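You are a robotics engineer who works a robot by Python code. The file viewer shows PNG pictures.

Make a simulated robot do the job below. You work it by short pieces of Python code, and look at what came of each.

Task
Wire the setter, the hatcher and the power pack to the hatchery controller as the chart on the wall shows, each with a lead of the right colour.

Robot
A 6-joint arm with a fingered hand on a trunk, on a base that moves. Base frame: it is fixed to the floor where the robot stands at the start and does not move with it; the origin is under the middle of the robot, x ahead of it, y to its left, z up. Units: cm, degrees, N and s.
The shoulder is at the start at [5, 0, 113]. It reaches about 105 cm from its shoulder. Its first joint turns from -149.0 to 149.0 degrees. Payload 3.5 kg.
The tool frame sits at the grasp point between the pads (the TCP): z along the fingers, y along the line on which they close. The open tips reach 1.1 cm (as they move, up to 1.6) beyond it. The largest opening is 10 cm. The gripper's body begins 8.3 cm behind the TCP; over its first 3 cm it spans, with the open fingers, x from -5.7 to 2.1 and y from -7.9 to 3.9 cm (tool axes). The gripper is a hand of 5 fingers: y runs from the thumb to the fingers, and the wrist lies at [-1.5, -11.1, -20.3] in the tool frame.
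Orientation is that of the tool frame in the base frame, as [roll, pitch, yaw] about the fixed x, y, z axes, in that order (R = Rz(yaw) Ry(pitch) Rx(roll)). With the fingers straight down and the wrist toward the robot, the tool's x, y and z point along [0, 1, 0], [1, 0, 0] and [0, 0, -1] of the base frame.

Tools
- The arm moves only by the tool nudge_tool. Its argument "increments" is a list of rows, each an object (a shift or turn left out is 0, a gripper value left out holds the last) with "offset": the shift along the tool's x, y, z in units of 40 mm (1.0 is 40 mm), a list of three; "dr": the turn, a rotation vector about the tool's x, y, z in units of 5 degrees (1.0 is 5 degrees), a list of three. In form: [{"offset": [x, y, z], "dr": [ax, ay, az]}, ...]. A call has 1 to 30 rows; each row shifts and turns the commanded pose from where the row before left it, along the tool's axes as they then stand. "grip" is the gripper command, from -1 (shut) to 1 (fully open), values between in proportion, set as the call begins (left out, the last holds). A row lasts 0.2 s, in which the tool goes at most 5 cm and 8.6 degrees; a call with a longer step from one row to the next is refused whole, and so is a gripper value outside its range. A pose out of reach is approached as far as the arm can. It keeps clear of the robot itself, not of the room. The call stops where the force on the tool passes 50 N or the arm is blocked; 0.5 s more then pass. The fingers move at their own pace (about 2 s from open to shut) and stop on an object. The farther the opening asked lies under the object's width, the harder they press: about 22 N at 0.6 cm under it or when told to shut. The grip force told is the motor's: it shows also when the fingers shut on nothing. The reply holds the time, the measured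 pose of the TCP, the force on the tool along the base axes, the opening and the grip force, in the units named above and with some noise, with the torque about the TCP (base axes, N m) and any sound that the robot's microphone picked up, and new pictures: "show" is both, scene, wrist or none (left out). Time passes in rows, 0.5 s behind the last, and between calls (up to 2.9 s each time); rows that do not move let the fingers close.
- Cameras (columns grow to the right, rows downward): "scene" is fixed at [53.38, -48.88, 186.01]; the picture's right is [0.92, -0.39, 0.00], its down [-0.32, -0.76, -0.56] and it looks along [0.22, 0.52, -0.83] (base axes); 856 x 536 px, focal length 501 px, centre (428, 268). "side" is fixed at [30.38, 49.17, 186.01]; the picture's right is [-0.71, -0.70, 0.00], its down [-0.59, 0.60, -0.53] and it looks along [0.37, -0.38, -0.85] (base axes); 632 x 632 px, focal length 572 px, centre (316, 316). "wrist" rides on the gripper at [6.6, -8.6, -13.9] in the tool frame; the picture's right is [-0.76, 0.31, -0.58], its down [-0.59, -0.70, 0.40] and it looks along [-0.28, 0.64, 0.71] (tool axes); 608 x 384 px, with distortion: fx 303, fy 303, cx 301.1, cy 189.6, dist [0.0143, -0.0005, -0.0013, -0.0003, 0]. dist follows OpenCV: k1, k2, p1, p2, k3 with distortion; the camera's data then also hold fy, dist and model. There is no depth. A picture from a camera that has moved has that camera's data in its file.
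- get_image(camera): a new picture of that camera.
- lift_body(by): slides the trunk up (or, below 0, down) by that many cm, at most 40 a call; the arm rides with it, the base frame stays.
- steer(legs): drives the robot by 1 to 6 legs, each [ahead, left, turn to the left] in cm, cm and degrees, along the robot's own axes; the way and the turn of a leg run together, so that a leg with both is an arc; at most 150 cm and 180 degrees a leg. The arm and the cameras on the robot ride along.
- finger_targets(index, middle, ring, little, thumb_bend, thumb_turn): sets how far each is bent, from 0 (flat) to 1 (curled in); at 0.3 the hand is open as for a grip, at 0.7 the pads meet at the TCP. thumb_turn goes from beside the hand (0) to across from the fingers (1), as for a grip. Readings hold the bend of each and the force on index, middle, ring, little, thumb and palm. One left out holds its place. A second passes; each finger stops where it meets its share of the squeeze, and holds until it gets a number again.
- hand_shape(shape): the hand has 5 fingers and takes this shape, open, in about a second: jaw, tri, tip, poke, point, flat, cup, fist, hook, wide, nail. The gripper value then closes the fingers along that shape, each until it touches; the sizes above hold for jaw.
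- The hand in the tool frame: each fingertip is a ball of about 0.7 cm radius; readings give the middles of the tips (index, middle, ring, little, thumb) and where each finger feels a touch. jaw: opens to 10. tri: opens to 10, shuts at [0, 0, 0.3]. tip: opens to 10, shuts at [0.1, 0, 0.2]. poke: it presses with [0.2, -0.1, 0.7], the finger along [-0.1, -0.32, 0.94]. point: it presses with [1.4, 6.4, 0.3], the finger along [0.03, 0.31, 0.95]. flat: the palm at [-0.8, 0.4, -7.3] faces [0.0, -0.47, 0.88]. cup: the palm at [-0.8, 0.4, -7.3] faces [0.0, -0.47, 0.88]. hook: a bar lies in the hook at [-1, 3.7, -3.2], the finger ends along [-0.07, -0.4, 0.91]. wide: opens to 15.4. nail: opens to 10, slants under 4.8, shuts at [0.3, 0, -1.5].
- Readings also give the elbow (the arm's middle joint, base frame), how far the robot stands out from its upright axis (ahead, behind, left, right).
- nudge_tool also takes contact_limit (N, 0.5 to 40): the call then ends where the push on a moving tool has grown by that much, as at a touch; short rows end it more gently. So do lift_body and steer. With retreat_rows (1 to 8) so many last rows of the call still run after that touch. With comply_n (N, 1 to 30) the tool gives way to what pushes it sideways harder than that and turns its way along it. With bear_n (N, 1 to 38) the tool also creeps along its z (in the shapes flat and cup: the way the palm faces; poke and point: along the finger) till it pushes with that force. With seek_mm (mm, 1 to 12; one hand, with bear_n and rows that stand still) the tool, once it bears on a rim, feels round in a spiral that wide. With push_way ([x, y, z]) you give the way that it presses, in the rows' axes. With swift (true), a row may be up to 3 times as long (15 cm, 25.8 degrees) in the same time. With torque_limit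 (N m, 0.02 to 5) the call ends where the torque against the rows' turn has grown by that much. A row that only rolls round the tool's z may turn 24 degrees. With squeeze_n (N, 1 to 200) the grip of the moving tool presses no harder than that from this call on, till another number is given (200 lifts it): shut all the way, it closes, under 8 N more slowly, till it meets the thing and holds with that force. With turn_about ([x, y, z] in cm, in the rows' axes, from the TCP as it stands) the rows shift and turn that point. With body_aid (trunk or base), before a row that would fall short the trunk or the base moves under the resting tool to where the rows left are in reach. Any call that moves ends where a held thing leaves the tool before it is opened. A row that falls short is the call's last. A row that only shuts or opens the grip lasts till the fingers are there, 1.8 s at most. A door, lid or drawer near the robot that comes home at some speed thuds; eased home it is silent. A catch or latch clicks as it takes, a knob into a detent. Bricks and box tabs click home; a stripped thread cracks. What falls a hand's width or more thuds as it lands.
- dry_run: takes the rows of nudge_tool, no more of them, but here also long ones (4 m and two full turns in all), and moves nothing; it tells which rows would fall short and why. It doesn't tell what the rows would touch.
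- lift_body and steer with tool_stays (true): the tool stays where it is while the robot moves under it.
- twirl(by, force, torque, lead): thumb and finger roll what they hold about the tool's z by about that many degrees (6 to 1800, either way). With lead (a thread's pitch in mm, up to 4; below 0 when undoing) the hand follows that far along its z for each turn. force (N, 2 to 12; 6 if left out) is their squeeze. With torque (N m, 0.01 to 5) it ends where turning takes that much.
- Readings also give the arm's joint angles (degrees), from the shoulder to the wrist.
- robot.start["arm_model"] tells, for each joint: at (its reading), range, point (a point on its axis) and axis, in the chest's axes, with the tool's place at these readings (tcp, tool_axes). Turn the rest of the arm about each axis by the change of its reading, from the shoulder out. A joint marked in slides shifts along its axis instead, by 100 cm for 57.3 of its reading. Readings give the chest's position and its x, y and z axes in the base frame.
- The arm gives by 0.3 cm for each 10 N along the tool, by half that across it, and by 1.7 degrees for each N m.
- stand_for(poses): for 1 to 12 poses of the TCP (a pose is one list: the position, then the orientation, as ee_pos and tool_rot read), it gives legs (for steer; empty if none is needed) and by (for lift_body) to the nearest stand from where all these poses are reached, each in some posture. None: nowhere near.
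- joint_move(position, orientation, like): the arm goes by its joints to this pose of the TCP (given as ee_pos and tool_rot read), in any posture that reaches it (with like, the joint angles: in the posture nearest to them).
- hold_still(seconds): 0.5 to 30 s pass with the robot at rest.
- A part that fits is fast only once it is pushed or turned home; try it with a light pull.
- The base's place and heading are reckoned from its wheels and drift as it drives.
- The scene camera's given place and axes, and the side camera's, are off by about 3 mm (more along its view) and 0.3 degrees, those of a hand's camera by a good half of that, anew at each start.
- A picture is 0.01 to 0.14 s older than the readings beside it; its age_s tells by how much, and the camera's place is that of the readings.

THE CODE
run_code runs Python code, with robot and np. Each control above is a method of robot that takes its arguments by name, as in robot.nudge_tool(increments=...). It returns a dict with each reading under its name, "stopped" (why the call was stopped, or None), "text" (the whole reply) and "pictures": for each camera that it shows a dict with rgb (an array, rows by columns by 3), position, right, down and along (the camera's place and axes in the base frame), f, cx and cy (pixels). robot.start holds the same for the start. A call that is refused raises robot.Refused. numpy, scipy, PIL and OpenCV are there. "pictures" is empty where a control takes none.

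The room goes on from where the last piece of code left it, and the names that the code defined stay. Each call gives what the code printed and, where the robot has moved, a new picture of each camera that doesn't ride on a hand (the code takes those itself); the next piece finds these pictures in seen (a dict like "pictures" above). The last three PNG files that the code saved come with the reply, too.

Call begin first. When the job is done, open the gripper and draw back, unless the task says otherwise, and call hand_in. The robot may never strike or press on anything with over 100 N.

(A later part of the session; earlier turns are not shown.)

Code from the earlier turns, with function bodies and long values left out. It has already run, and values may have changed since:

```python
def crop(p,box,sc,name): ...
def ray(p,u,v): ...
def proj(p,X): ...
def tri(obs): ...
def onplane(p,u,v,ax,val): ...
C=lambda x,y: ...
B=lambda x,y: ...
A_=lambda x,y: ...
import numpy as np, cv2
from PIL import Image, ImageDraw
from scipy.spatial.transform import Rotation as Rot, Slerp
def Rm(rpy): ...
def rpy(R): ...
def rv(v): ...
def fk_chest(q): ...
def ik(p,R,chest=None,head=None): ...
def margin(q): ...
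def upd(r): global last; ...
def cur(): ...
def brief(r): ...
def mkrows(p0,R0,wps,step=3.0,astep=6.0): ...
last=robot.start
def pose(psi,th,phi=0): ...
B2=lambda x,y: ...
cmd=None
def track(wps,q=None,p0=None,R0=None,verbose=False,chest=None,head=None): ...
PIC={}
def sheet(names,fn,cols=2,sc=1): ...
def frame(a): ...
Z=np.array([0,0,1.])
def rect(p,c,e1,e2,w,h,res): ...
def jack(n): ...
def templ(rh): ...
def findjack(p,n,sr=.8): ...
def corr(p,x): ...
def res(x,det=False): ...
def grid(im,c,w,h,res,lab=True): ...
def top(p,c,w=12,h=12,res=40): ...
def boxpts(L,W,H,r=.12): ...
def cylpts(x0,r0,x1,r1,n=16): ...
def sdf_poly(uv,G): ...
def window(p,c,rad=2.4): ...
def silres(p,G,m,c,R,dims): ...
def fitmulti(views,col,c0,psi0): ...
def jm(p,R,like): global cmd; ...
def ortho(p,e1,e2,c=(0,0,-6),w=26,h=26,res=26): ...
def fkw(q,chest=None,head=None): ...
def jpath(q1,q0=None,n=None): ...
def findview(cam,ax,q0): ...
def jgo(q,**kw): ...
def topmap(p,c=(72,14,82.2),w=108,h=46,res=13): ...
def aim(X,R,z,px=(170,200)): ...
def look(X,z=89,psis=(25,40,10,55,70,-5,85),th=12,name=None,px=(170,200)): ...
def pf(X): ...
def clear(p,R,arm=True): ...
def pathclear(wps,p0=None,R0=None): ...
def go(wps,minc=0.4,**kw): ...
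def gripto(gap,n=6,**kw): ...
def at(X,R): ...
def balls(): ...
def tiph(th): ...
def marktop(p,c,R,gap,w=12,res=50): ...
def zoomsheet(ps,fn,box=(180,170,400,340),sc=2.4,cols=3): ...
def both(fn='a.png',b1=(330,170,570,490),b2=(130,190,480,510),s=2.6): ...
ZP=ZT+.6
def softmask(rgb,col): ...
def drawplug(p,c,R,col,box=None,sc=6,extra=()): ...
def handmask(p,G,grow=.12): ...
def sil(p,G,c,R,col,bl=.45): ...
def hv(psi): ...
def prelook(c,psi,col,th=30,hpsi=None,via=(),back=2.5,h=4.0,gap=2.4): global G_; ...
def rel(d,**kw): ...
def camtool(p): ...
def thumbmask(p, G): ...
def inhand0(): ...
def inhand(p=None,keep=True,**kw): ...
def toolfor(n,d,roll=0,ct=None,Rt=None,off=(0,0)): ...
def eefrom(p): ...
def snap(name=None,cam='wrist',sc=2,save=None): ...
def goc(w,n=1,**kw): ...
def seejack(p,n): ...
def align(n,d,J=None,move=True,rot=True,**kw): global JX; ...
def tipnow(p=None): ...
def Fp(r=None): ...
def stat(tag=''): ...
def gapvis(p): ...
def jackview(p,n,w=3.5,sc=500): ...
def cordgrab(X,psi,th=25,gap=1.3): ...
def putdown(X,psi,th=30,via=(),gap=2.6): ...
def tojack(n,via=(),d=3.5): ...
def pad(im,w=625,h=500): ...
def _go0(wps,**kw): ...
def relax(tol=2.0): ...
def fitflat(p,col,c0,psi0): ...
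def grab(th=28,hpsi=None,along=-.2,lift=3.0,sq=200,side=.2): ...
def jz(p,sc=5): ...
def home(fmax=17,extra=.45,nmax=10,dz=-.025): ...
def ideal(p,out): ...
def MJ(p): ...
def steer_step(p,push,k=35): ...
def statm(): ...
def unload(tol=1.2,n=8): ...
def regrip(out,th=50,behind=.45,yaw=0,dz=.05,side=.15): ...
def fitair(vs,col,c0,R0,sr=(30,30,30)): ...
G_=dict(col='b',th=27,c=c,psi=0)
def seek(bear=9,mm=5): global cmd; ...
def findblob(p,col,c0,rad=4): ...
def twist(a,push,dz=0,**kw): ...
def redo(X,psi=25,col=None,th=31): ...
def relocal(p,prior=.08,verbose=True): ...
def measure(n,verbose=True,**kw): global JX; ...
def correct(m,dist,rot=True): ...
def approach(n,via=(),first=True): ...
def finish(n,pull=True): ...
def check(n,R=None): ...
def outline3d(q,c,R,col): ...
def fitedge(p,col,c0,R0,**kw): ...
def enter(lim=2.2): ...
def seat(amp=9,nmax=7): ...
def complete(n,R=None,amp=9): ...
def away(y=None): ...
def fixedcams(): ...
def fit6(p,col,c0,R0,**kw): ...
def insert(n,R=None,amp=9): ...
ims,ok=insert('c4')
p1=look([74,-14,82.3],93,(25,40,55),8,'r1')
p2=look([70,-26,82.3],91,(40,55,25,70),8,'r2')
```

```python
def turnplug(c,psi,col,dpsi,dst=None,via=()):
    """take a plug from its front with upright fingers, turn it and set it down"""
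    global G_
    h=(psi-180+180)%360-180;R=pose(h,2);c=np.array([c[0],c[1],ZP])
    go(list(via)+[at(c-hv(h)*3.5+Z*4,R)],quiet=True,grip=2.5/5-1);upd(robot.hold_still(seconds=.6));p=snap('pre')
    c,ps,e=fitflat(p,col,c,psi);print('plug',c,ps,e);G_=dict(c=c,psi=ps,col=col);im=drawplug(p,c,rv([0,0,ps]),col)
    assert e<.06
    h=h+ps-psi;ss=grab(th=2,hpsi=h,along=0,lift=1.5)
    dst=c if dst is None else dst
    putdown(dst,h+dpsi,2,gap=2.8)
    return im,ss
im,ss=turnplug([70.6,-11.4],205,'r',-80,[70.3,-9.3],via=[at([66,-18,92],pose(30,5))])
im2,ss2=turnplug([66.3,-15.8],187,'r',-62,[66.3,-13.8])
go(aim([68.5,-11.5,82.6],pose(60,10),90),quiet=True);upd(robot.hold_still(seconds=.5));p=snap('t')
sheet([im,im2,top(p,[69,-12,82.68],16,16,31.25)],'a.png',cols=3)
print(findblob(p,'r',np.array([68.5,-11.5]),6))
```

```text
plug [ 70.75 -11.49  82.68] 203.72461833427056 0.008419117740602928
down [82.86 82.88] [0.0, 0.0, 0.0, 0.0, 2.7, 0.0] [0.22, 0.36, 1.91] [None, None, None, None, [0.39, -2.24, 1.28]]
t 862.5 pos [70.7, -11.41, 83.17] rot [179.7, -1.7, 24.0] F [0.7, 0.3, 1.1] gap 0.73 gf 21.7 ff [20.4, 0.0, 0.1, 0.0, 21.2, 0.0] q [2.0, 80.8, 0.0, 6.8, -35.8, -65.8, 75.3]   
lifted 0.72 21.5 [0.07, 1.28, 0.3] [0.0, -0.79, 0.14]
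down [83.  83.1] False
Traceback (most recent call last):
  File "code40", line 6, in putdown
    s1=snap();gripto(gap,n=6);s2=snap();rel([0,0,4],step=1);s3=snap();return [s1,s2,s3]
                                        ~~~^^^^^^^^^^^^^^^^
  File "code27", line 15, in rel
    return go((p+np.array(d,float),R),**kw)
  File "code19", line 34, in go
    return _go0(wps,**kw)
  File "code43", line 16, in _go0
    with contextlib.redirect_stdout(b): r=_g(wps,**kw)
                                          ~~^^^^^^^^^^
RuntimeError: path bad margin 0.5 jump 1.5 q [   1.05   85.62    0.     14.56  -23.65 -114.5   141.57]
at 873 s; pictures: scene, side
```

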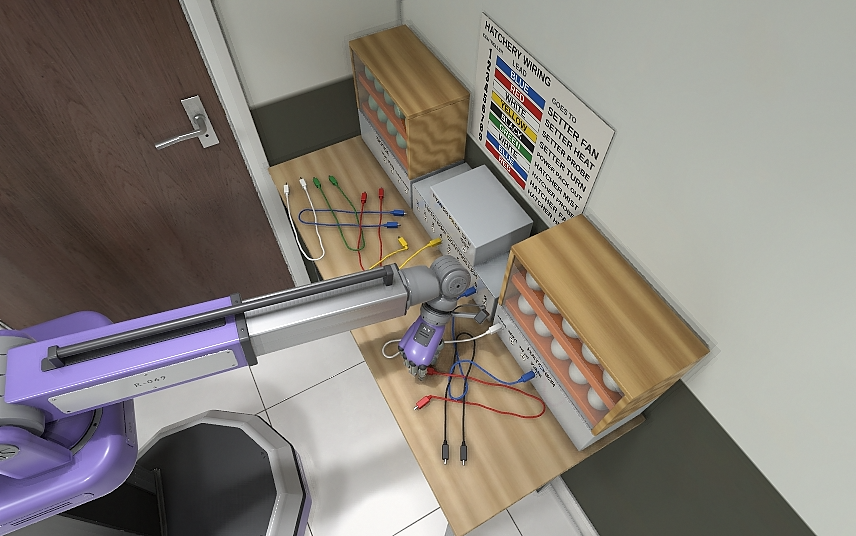

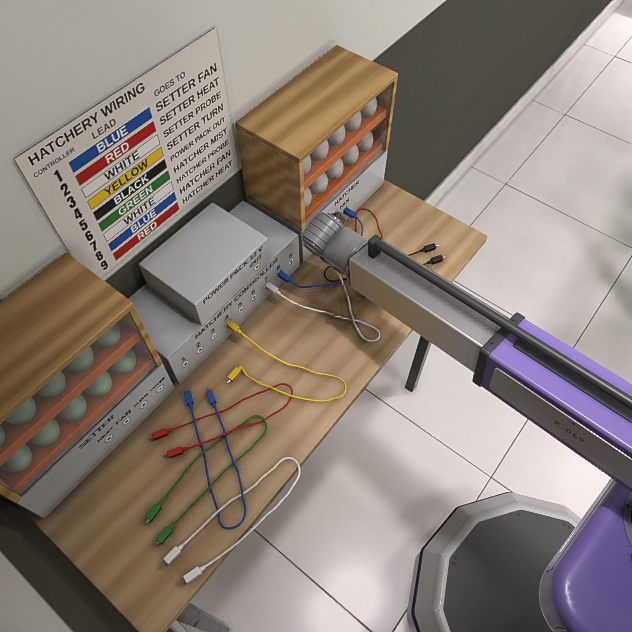

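```python
p0,R0=cmd
go([(p0+Z*1.8,R0),at([69,-10,87.5],pose(-45,8))],quiet=True,step=1,minc=0)
im2,ss2=turnplug([66.3,-15.8],187,'r',-55,[66.3,-14.2],via=[at([66,-14,88],pose(-10,4))])
go(aim([68.5,-11.5,82.6],pose(60,10),90),quiet=True);upd(robot.hold_still(seconds=.5));p=snap('t')
sheet([im2,top(p,[69,-12,82.68],16,16,31.25)],'a.png',cols=2)
print(findblob(p,'r',np.array([68.5,-11.5]),6))
```

```text
plug [ 66.45 -15.72  82.68] 192.08397362044414 0.027027884246589393
down [82.78 82.89] [0.1, 0.0, 0.0, 0.0, 2.4, 0.0] [0.06, -0.39, 1.68] [None, None, None, None, [0.44, -2.25, 1.31]]
t 888.4 pos [66.41, -15.77, 83.14] rot [179.9, -1.9, 12.3] F [0.8, 0.1, 0.0] gap 0.8 gf 22.3 ff [20.0, 0.1, 0.1, 0.1, 20.6, 0.0] q [5.4, 80.5, 0.0, 5.6, -37.0, -70.2, 82.8]   
lifted 0.81 21.7 [0.09, 1.3, 0.32] [-0.07, -0.77, 0.19]
down [82.96 82.93] False
Traceback (most recent call last):
  File "code84", line 5, in <module>
    go(aim([68.5,-11.5,82.6],pose(60,10),90),quiet=True);upd(robot.hold_still(seconds=.5));p=snap('t')
    ~~^^^^^^^^^^^^^^^^^^^^^^^^^^^^^^^^^^^^^^^^^^^^^^^^^^
  File "code19", line 34, in go
    return _go0(wps,**kw)
  File "code43", line 16, in _go0
    with contextlib.redirect_stdout(b): r=_g(wps,**kw)
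                                          ~~^^^^^^^^^^
RuntimeError: path bad margin 0.3 jump 7.0 q [ 20.26  86.14   0.     0.09   2.76 -48.08  11.97]
at 899 s; pictures: scene, side
```

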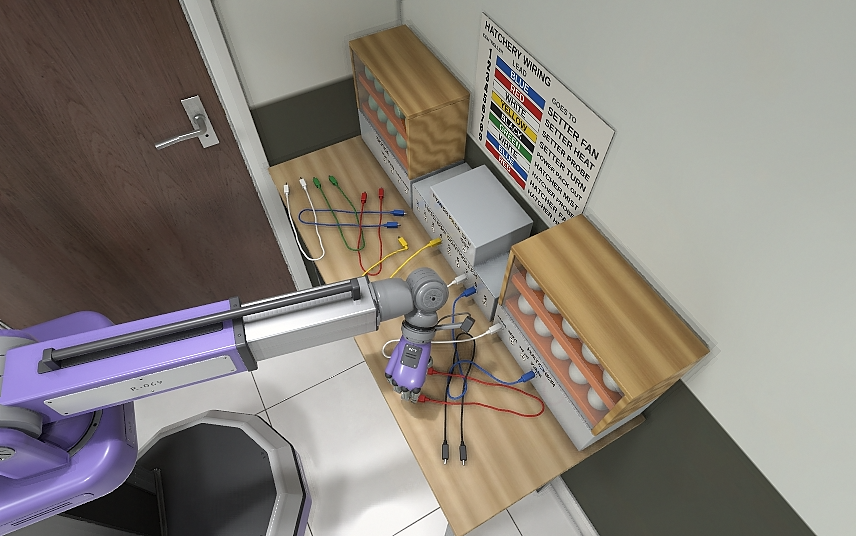

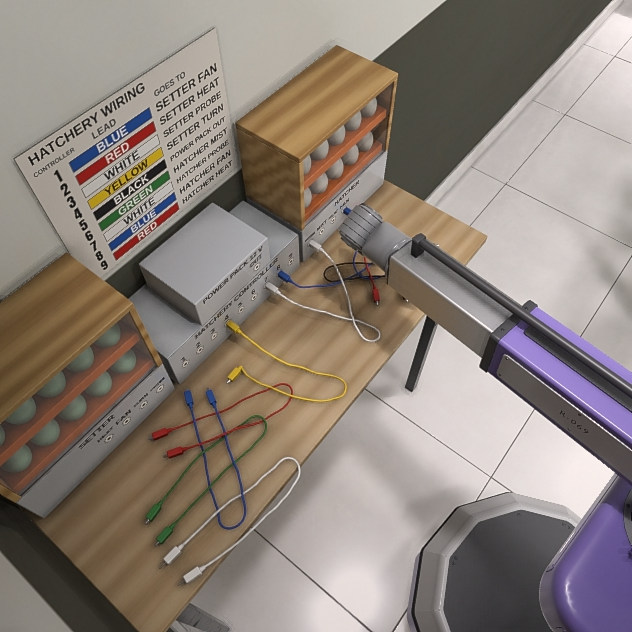

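```python
im=prelook([70.3,-9.4],135,'r',th=31,back=3,via=[at([70,-15,92],pose(0,10)),at([72,-15,92],pose(60,15)),at([72,-13,90],pose(110,25))]);
sheet([im,top(PIC['pre'],[69,-11,82.68],16,16,31.25)],'a.png')
print(clear(*at([*G_['c'][:2],83],pose(G_['psi'],31))),ik(*at([*G_['c'][:2],83],pose(G_['psi'],31))))
```

```text
plug [69.98 -9.77 82.68] 143.0 err 0.0128 gap 2.36 [0.05, 1.9, 0.38] [-0.04, -1.97, 0.29]
(1.49, 'table', 10) [array([  20.95,   79.8 ,    0.  ,   14.72, -135.91,   95.94,  114.89]), array([ 20.95,  79.8 ,   0.  ,  14.72,  44.09, -95.94, -65.11])]
at 907 s; pictures: scene, side, a.png
```

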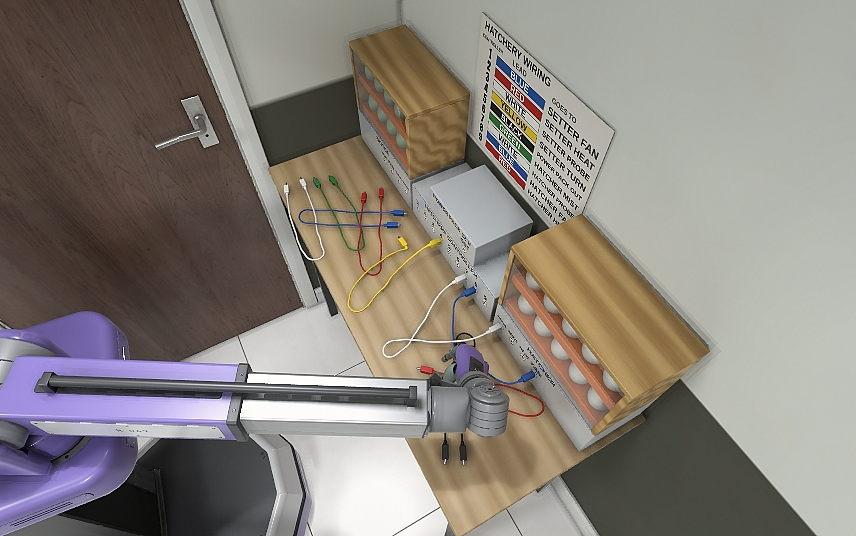

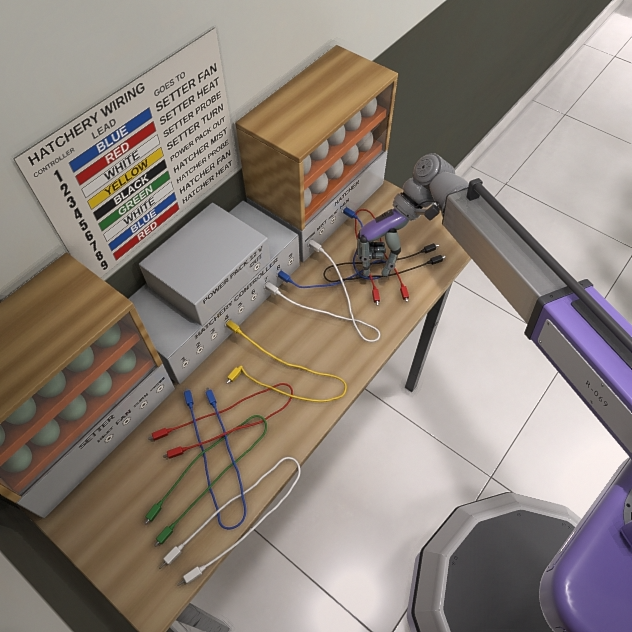

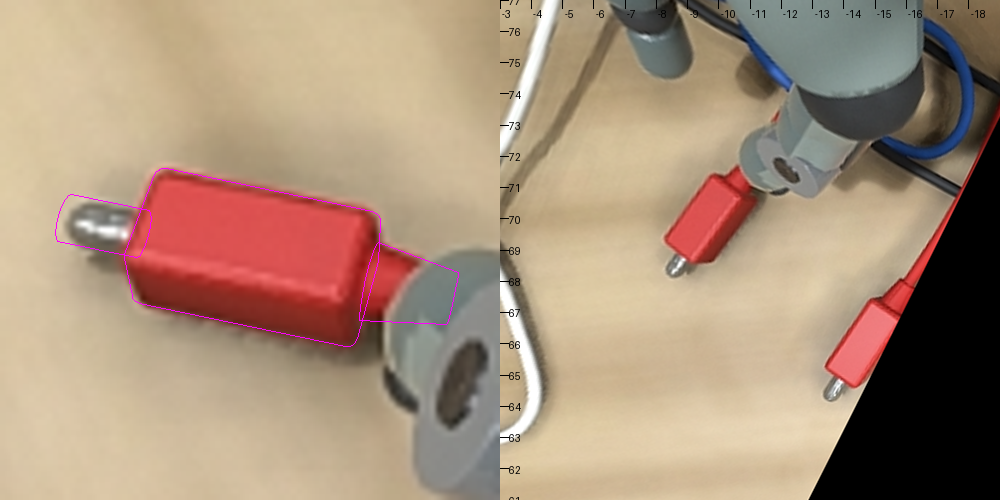

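```python
ss=grab(th=31,along=-.35)
ims=approach('c9',via=[at([72,-8,90],pose(110,31)),at([76,-5,91],pose(60,31)),at([79,-2.5,90],pose(15,31))])
sheet([pad(drawplug(camtool(PIC['g2']),G_['ct'],G_['Rt'],'r'))]+ims,'a.png',cols=3,sc=.7)
```

```text
down [82.99 83.08] [0.1, 0.0, 0.0, 0.0, 1.9, 0.0] [-0.32, -0.47, 1.83] [None, None, None, None, [-0.48, -2.15, 1.19]]
t 917.5 pos [70.39, -10.07, 83.21] rot [-179.6, -31.1, 137.2] F [0.3, -0.1, 0.1] gap 1.85 gf 9.5 ff [7.7, 0.0, 0.0, 0.0, 7.6, 0.0] q [21.6, 79.7, 0.0, 14.1, 45.0, -92.5, -61.6]   
lifted 1.85 10.3 [0.08, 1.12, 0.22] [0.08, -1.23, 0.16]
in hand [ 0.22 -0.18  0.75] yaw 6.6 err 0.0195
  go in 1.51 right -2.38 up -1.68 | yaw -1.5 pitch -0.4 | shift [ 0.07 -0.03  0.    0.    0.   -8.41] err -6.626 score 0.83 ybias -0.15
  go in 1.24 right 0.11 up -0.06 | yaw 3.0 pitch 0.1 | shift [ 0.04  0.03  0.    0.    0.   -5.29] err -7.355 score 0.84 ybias -0.19
   rings ['c9'] shift in,right,up [-0.06  0.13  0.03] res 0.1
  go in 0.42 right -0.26 up 0.02 | yaw -2.9 pitch 0.1 | shift [ 0.1   0.01  0.    0.    0.   -8.07] err -7.647 score 0.80 ybias -0.08
   rings [] shift in,right,up [0. 0. 0.] res None
  go in 0.40 right -0.10 up 0.02 | yaw -2.9 pitch 0.2 | shift [ 0.11  0.01  0.    0.    0.   -8.16] err -7.754 score 0.00 ybias -0.08
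   rings ['c9'] shift in,right,up [-0.04  0.06  0.02] res 0.1
  go in 0.70 right 0.04 up 0.05 | yaw -2.9 pitch 0.2 | shift [ 0.11  0.01  0.    0.    0.   -8.14] err -7.611 score 0.77 ybias -0.08
at 939 s; pictures: scene, side, a.png
```

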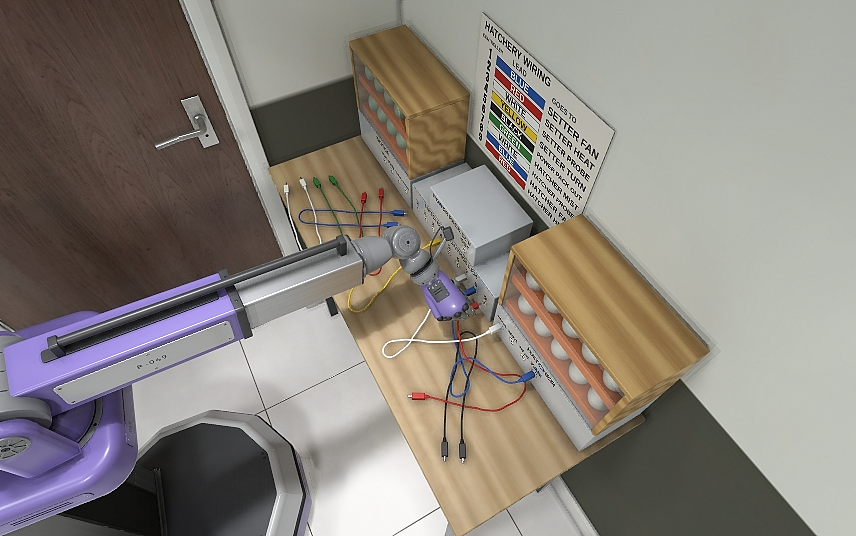

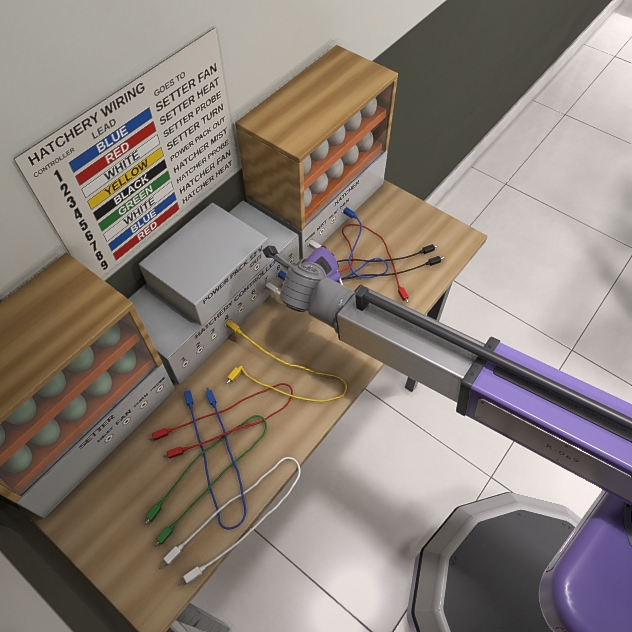

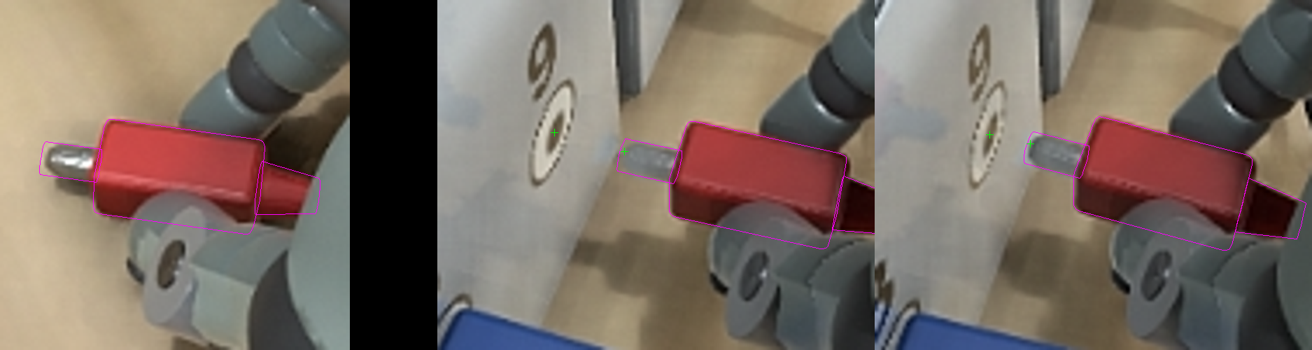

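```python
e,R=snap()['ee'];print('cmd err',e-cmd[0],np.degrees(Rot.from_matrix(R@cmd[1].T).as_rotvec()))
cmd=(e,R)
_g2=_go0
def _go0(wps,**kw):
    global cmd
    r=_g2(wps,**kw)
    if cmd is not None:
        p,R=cur();ea=np.linalg.norm(np.degrees(Rot.from_matrix(R@cmd[1].T).as_rotvec()));ep=np.linalg.norm(p-cmd[0]);F=np.linalg.norm(r['contact_force'])
        if F<3 and (ea>1.3 or ep>.7):
            print('  [resync]',round(ep,2),round(ea,1),r['text'].split('\n')[-1][:150]);upd(robot.hold_still(seconds=.5));cmd=cur()
            if ep>1.5 or ea>4: raise RuntimeError('pose fell short')
    return r
m=measure('c9');correct(m,.9)
ims=approach('c9',first=False);sheet(ims,'a.png',cols=2,sc=.7)
```

```text
cmd err [ 2.35 -2.2   1.62] [-0.6  -0.11 -5.47]
   rings ['c9'] shift in,right,up [-0.04  0.05  0.02] res 0.1
  go in 0.73 right 0.20 up 0.06 | yaw -0.9 pitch 0.1 | shift [ 0.09  0.08  0.    0.    0.   -6.1 ] err -7.901 score 0.76 ybias -0.13
  go in 0.81 right 0.00 up 0.01 | yaw -2.3 pitch 0.0 | shift [ 0.14  0.13  0.    0.    0.   -8.15] err -7.608 score 0.79 ybias -0.11
  go in 1.29 right -0.19 up 0.02 | yaw -0.7 pitch -0.1 | shift [ 0.11  0.02  0.    0.    0.   -9.15] err -7.336 score 0.85 ybias -0.09
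   rings ['c9'] shift in,right,up [ 0.   -0.01 -0.  ] res 0.0
  go in 0.51 right -0.08 up -0.07 | yaw -1.2 pitch -0.1 | shift [  0.11  -0.07   0.     0.     0.   -10.14] err -7.753 score 0.81 ybias -0.12
   rings ['c9'] shift in,right,up [-0.02  0.03  0.01] res 0.1
  go in 0.53 right -0.09 up 0.07 | yaw -1.8 pitch 0.0 | shift [  0.12  -0.07   0.     0.     0.   -10.78] err -7.725 score 0.80 ybias -0.12
   rings ['c9'] shift in,right,up [0.04 0.13 0.07] res 0.2
  go in 0.62 right 0.18 up -0.03 | yaw 0.3 pitch -0.0 | shift [ 0.07 -0.04  0.    0.    0.   -8.7 ] err -7.332 score 0.80 ybias -0.14
   rings ['c9'] shift in,right,up [0.01 0.02 0.01] res 0.0
  go in 0.53 right -0.00 up 0.02 | yaw 0.4 pitch -0.1 | shift [ 0.07 -0.03  0.    0.    0.   -8.53] err -7.705 score 0.79 ybias -0.14
at 953 s; pictures: scene, side, a.png
```

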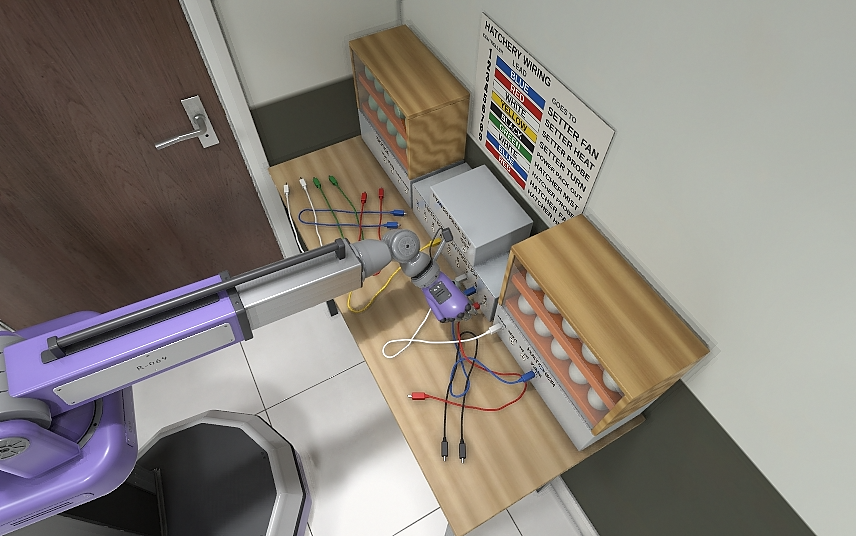

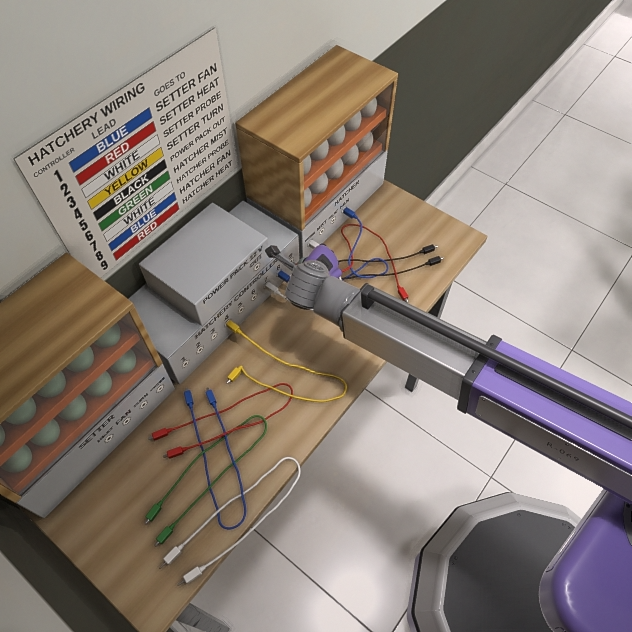

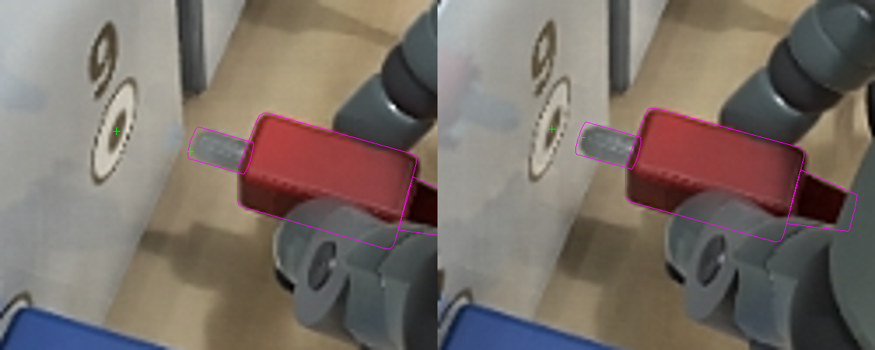

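```python
ims,ok=insert('c9');sheet(ims,'a.png',cols=3,sc=.7)
```

```text
[stop] stopped in row 12: the force on the tool changed by as much as was ask [-1.0, 0.1, -0.9]
 tip in,right,up [ 0.18 -0.03  0.05] F [-0.74  0.23 -0.08] ff 8.8 9.5 gap 0.84
 tip in,right,up [0.44 0.05 0.08] F [-2.86  0.35  0.07] ff 21.4 21.7 gap 0.74
 tip in,right,up [ 0.46 -0.06  0.08] F [-4.83  0.16  0.04] ff 21.5 21.6 gap 0.73
after entry shift [-0.1  -0.08  0.    0.    0.    3.67]
 tip in,right,up [ 0.83 -0.17  0.07] F [-7.99 -0.84 -0.49] ff 20.7 21.9 gap 0.71
 tip in,right,up [ 1.04 -0.11  0.2 ] F [-7.73 -1.57 -0.49] ff 20.1 22.1 gap 0.71
 tip in,right,up [1.21 0.04 0.09] F [-11.6   -3.33  -1.79] ff 18.9 22.5 gap 0.7
 tip in,right,up [ 1.29 -0.08  0.22] F [-16.02  -4.34  -2.86] ff 18.2 22.8 gap 0.68
unloaded [-0.58  0.11  1.25]
pull tip in,right,up [ 1.11 -0.1  -0.08] F [2.11 0.39 1.8 ] ff 21.8 21.7 gap 0.62
again tip in,right,up [ 1.36 -0.03  0.04] F [2.36 1.81 2.65] ff 23.2 20.8 gap 0.57
unloaded [-0.79 -0.18  0.  ]
at 997 s; pictures: scene, side, a.png
```

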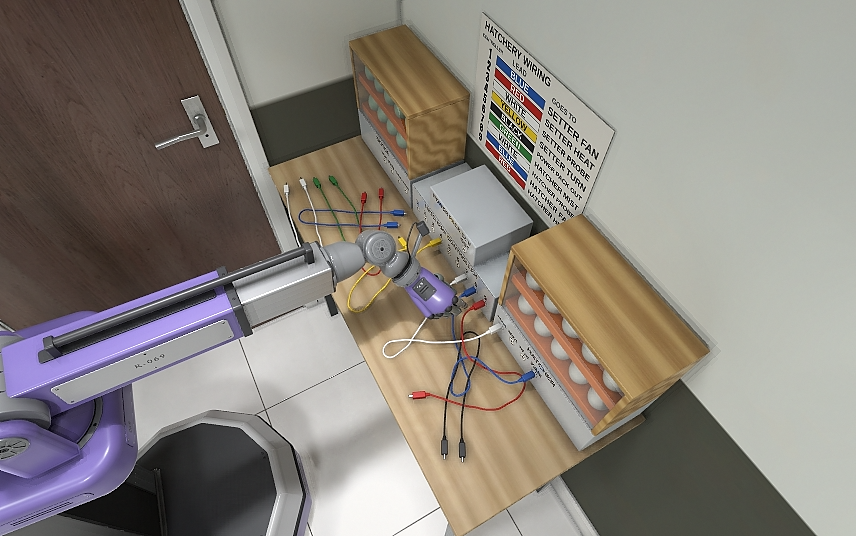

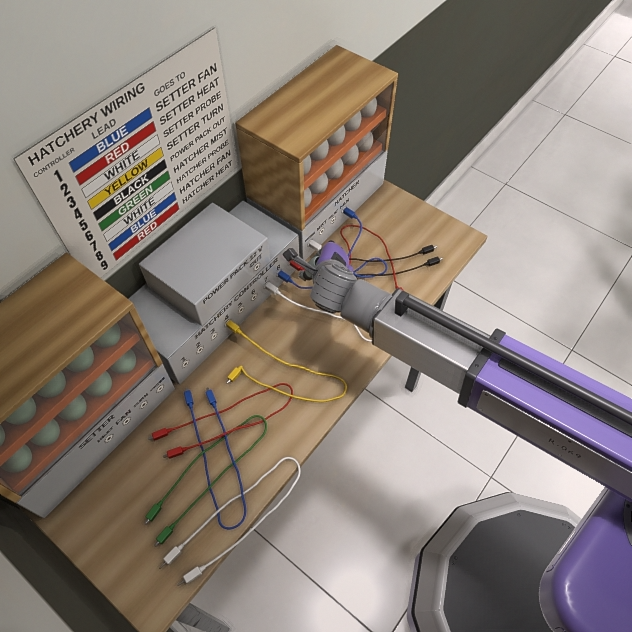

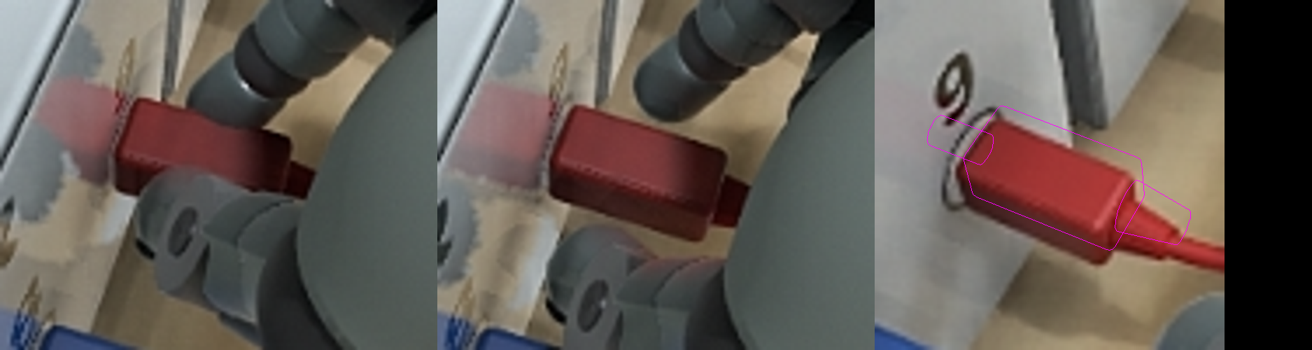

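```python
import inspect
p=snap('ts','scene');Image.fromarray(topmap(p,c=(72,14,83.0))).save('a.png')
p=snap('td','side');Image.fromarray(topmap(p,c=(72,14,83.0))).save('b.png')
```

```text
at 997 s; pictures: a.png, b.png
```

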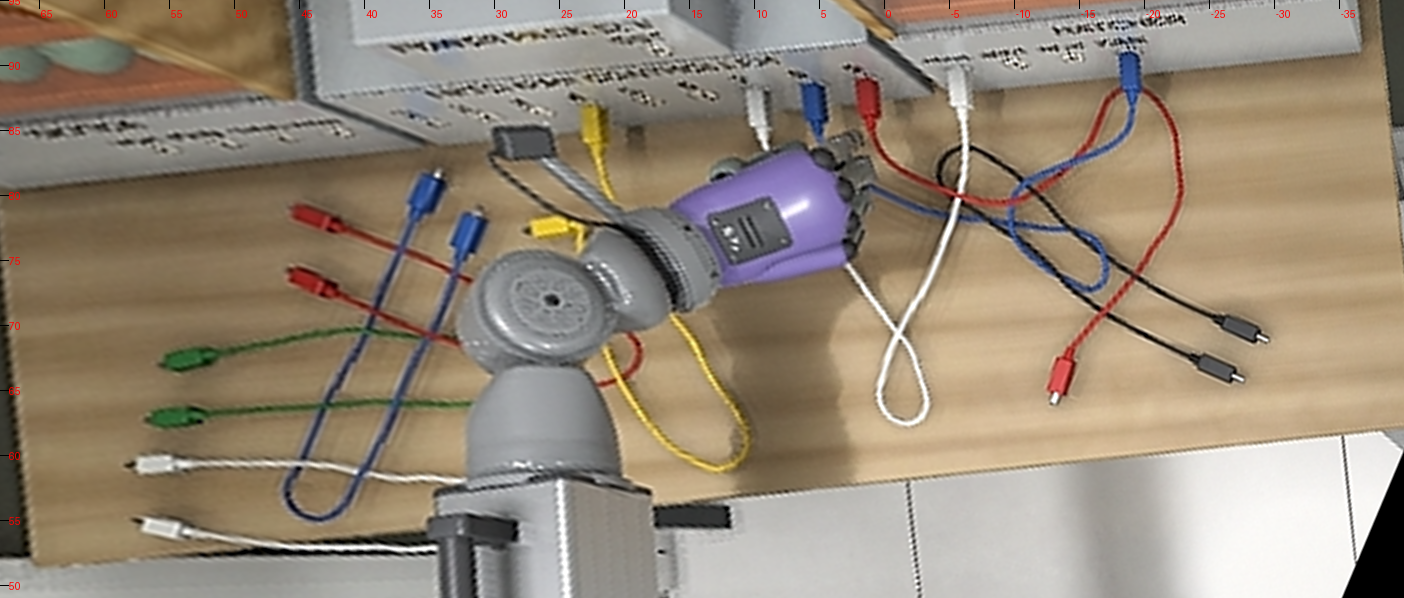

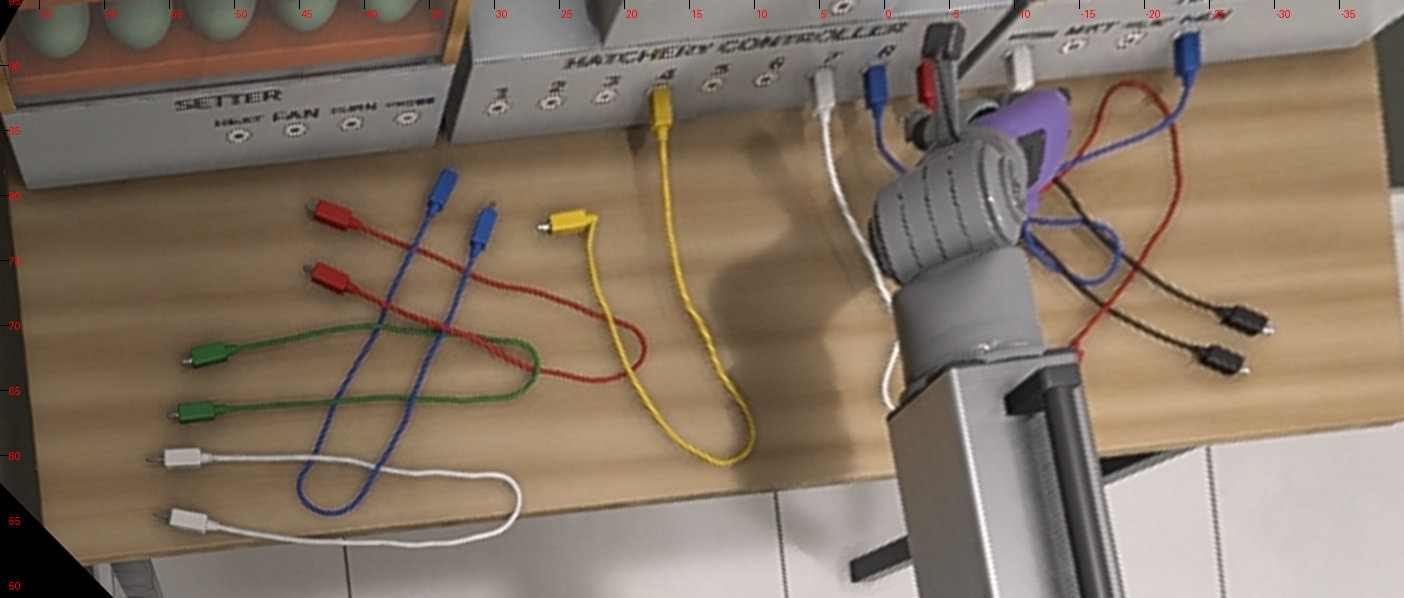

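```python
print(cur(), last['joint angles'] if 'joint angles' in last else list(last.keys()))
for ps in (120,130,140,150,160,170):
    w=[at([72,-15,92],pose(60,15)),at([72,-13,90],pose(110,25)),at(np.array([66,-13.7,ZP+4])-hv(ps)*3,pose(ps,31)),at([66,-13.7,83],pose(ps,31))]
    t=track(w);print(ps,t[0],t[1],np.round(t[2],0) if np.ndim(t[2])==1 else np.round(t[2][-1],0),pathclear(w))
```

```text
(array([81.27, -0.36, 91.33]), array([[ 0.81,  0.19,  0.56],
       [ 0.15, -0.98,  0.11],
       [ 0.57, -0.  , -0.82]])) [-7.5, 84.8, 0.0, 8.2, -43.2, -56.6, 113.9]
120 13.6 7.6 [ 27.  79.   0.  10.  47. -84. -55.] (1.49, 'table', 10)
130 13.6 7.6 [ 27.  79.   0.  12.  46. -90. -60.] (1.49, 'table', 10)
140 13.5 7.6 [ 25.  79.   0.  13.  44. -97. -66.] (1.49, 'table', 10)
150 9.5 7.6 [  24.   80.    0.   14.   41. -103.  -73.] (1.49, 'table', 10)
160 4.4 7.6 [  23.   80.    0.   16.   38. -108.  -79.] (1.49, 'table', 10)
170 -0.4 7.6 [  21.   80.    0.   17.   34. -113.  -86.] (1.49, 'table', 10)
at 997 s; pictures: none, as the robot has not moved
```

```python
rel([-3,0,3],step=1.5)
im=prelook([66.2,-13.7],158,'r',th=31,back=3,hpsi=150,via=[at([72,-15,93],pose(60,15)),at([72,-13,91],pose(110,25))])
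sheet([im,PIC['pre']['rgb']],'a.png',cols=2,sc=1)
```

```text
[resync] 2.17 15.4 chest axes: [[1.0, 0.0, -0.0009], [0.0, 1.0, 0.0], [0.0009, 0.0, 1.0]]
Traceback (most recent call last):
  File "code94", line 2, in <module>
    im=prelook([66.2,-13.7],158,'r',th=31,back=3,hpsi=150,via=[at([72,-15,93],pose(60,15)),at([72,-13,91],pose(110,25))])
  File "code26", line 51, in prelook
    go(list(via)+[at(c-hv(hpsi)*back+Z*h,R)],quiet=True,grip=gap/5-1)
    ~~^^^^^^^^^^^^^^^^^^^^^^^^^^^^^^^^^^^^^^^^^^^^^^^^^^^^^^^^^^^^^^^
  File "code19", line 34, in go
    return _go0(wps,**kw)
  File "code87", line 12, in _go0
    if ep>1.5 or ea>4: raise RuntimeError('pose fell short')
                       ^^^^^^^^^^^^^^^^^^^^^^^^^^^^^^^^^^^^^
RuntimeError: pose fell short
at 1003 s; pictures: scene, side
```

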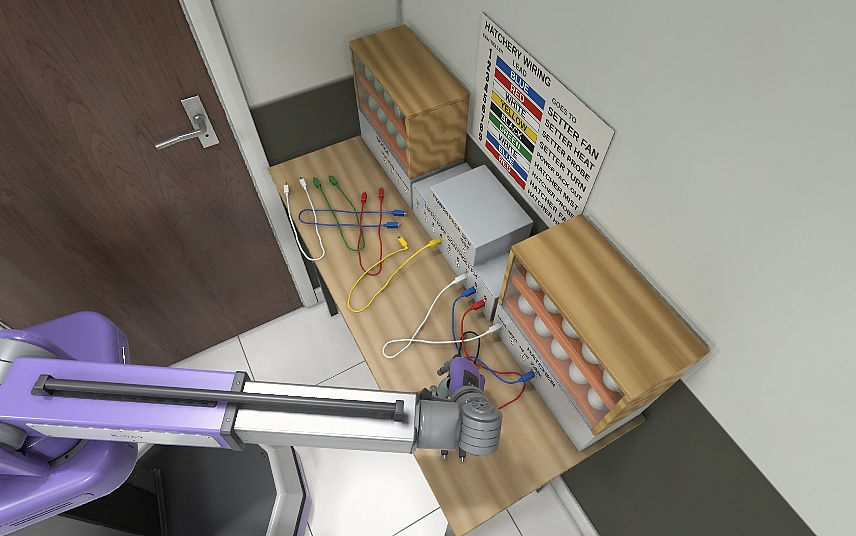

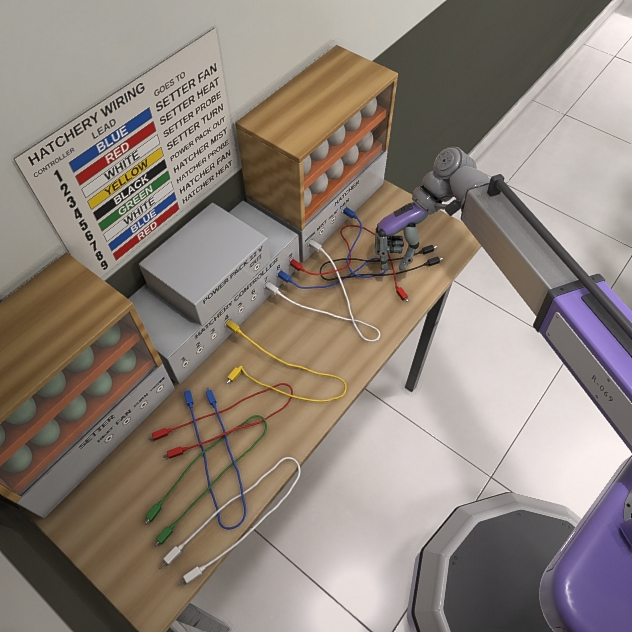

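```python
def dry(wps,p0=None,R0=None):
    if p0 is None: p0,R0=cur()
    rows=[]
    for p1,R1 in wps:
        p1=np.array(p1,float)
        rows.append(dict(offset=list(map(float,R0.T@(p1-p0)/4)),dr=list(map(float,np.degrees(Rot.from_matrix(R0.T@R1).as_rotvec())/5))))
        p0,R0=p1,R1
    return robot.dry_run(increments=rows)['text']
for ps,th in ((130,31),(135,31),(140,31),(150,31),(150,20),(160,20),(160,10)):
    print(ps,th,dry([at([66.3,-13.7,83.2],pose(ps,th))]))
p=snap('pre',save='a.png')
```

```text
130 31 every row is in reach
fingertips at the last pose, as now bent (base frame): [[67.9, -12.5, 83.2], [67.1, -16.4, 85.9], [67.9, -18.1, 85.8], [68.7, -19.0, 86.0], [65.0, -14.9, 83.3]]
135 31 would fall short: row 1 (row 1: the arm would meet the robot's body; short by 5.5 cm and 2.0 degrees; the last pose is in reach with the trunk moved by -30.0 cm; with body_aid the robot looks for a place from which the rows are in reach)
fingertips at the last pose, as now bent (base frame): [[67.7, -12.4, 83.2], [67.4, -16.4, 85.9], [68.3, -18.0, 85.8], [69.2, -18.8, 86.0], [65.1, -15.1, 83.3]]
140 31 would fall short: row 1 (row 1: the arm would meet the robot's body; short by 6.3 cm and 6.0 degrees; no clear posture reaches the last pose from here; it does with the base -7.1 cm ahead and -7.1 to the left; it does with the tool turned by [0.0, -14.0, -5.0] degrees about the base axes; with body_aid the robot looks for a place from which the rows are in reach)
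fingertips at the last pose, as now bent (base frame): [[67.6, -12.2, 83.2], [67.6, -16.3, 85.9], [68.6, -17.8, 85.8], [69.6, -18.5, 86.0], [65.2, -15.2, 83.3]]
150 31 would fall short: row 1 (row 1: the arm would meet the robot's body; short by 6.4 cm and 16.0 degrees; no clear posture reaches the last pose from here; it does with the base 0.0 cm ahead and -20.0 to the left; it does with the tool turned by [5.0, -27.0, -11.0] degrees about the base axes; with body_aid the robot looks for a place from which the rows are in reach)
fingertips at the last pose, as now bent (base frame): [[67.3, -12.0, 83.2], [68.0, -16.0, 85.9], [69.3, -17.3, 85.8], [70.4, -17.9, 86.0], [65.5, -15.4, 83.3]]
150 20 would fall short: row 1 (row 1: the arm would meet the robot's body; short by 6.4 cm and 18.0 degrees; no clear posture reaches the last pose from here; it does with the base 0.0 cm ahead and -20.0 to the left; it does with the tool turned by [3.0, -14.0, -4.0] degrees about the base axes; with body_aid the robot looks for a place from which the rows are in reach)
fingertips at the last pose, as now bent (base frame): [[67.4, -12.0, 83.2], [67.5, -15.7, 86.4], [68.8, -17.1, 86.6], [69.8, -17.5, 87.0], [65.5, -15.4, 83.3]]
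160 20 would fall short: row 1 (row 1: the arm would meet the robot's body; short by 6.4 cm and 27.0 degrees; no clear posture reaches the last pose from here; it does with the base 0.0 cm ahead and -30.0 to the left; it does with the tool turned by [6.0, -13.0, -4.0] degrees about the base axes; with body_aid the robot looks for a place from which the rows are in reach)
fingertips at the last pose, as now bent (base frame): [[67.1, -11.9, 83.2], [67.9, -15.5, 86.4], [69.4, -16.6, 86.6], [70.5, -16.9, 87.0], [65.8, -15.5, 83.3]]
160 10 would fall short: row 1 (row 1: the arm would meet the robot's body; short by 6.4 cm and 32.0 degrees; another posture of the arm reaches the last pose; with body_aid the robot looks for a place from which the rows are in reach)
fingertips at the last pose, as now bent (base frame): [[67.1, -11.9, 83.2], [67.3, -15.3, 86.7], [68.8, -16.4, 87.2], [69.8, -16.6, 87.8], [65.8, -15.5, 83.3]]
at 1003 s; pictures: scene, side, a.png
```

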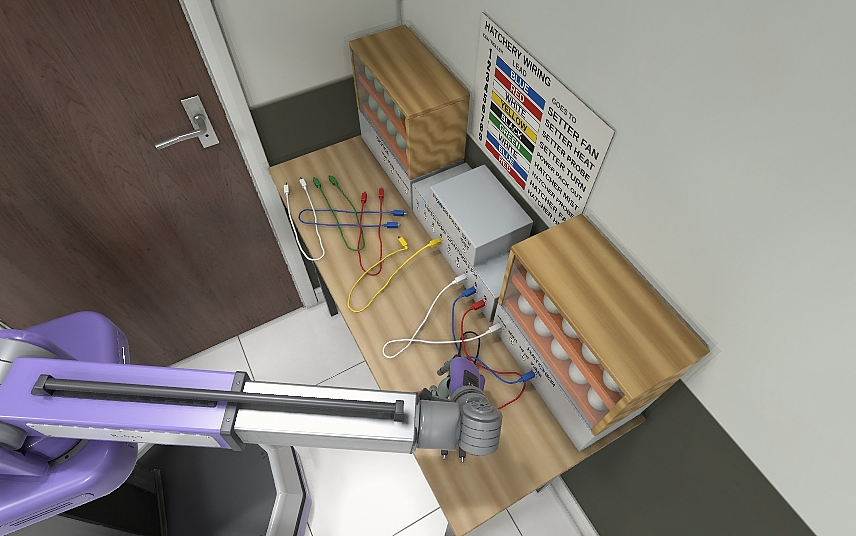

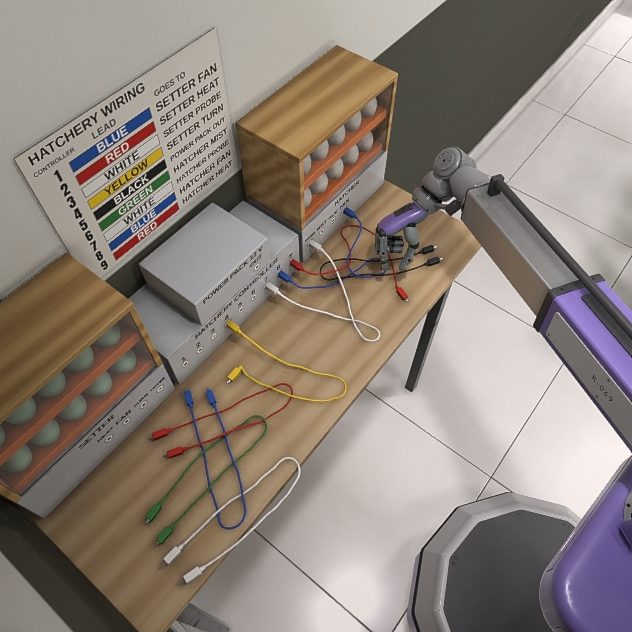

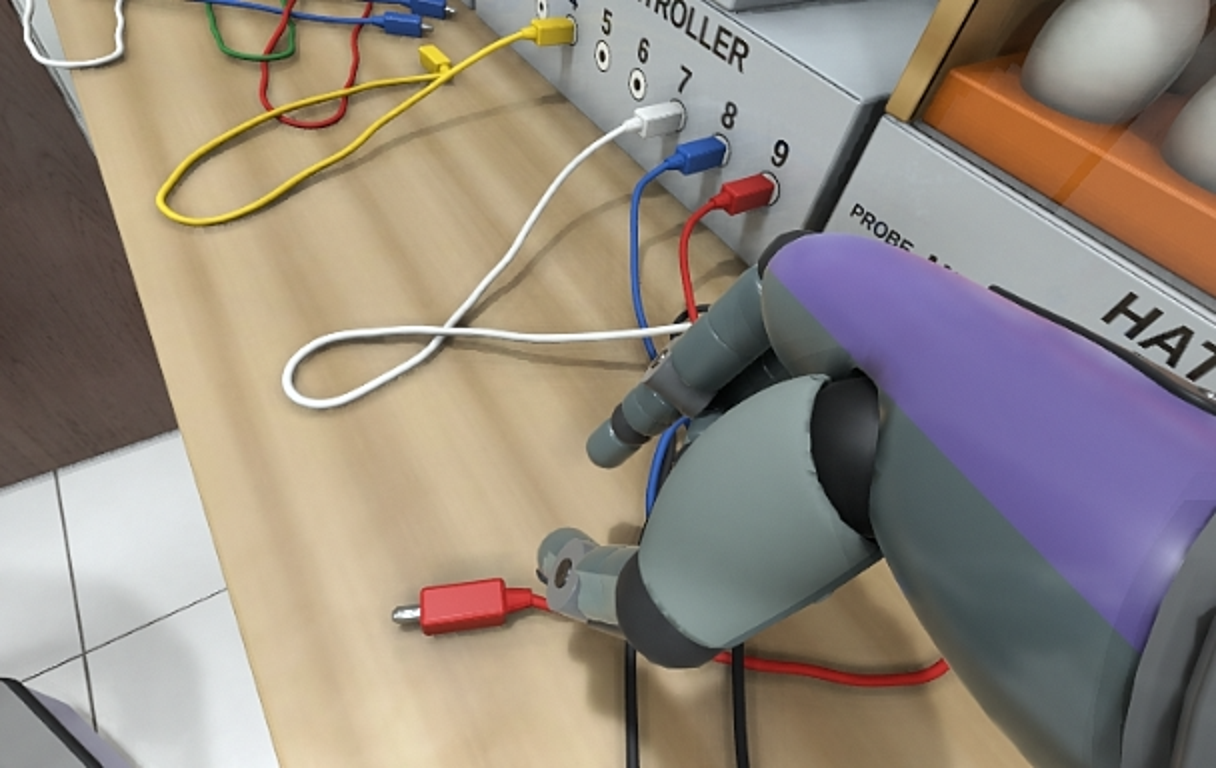

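```python
c,ps,e=fitflat(p,'r',np.array([66.2,-13.7,ZP]),158);print(c,ps,e)
base=[at([72,-14,92],pose(90,20)),at([70,-14,92],pose(30,5))]
h=ps-180
for dp,dst in ((-35,(68,-11)),(-45,(68,-11)),(-55,(68,-11)),(-55,(68,-13))):
    w=base+[at(c-hv(h)*3.5+Z*4,pose(h,2)),at(c,pose(h,2)),at([dst[0],dst[1],83.5],pose(h+dp,2))]
    t=track(w);print(dp,t[0],t[1],pathclear(w),dry(w).split('\n')[0])
```

```text
[ 66.21 -14.19  82.68] 162.80556773126654 0.030979277179748195
-35 5.2 6.1 (1.52, 'table', 0) every row is in reach
-45 1.5 6.1 (1.52, 'table', 0) every row is in reach
-55 -1.4 6.1 (1.52, 'table', 0) would fall short: row 5 (row 5: joint 5 at its end (1 is at the shoulder); short by 0.3 cm and 3.0 degrees; the last pose is in reach with the trunk moved by 5.0 cm; with body_aid the robot looks for a place from which the rows are in reach)
-55 -1.0 6.1 (1.52, 'table', 0) every row is in reach
at 1003 s; pictures: scene, side
```

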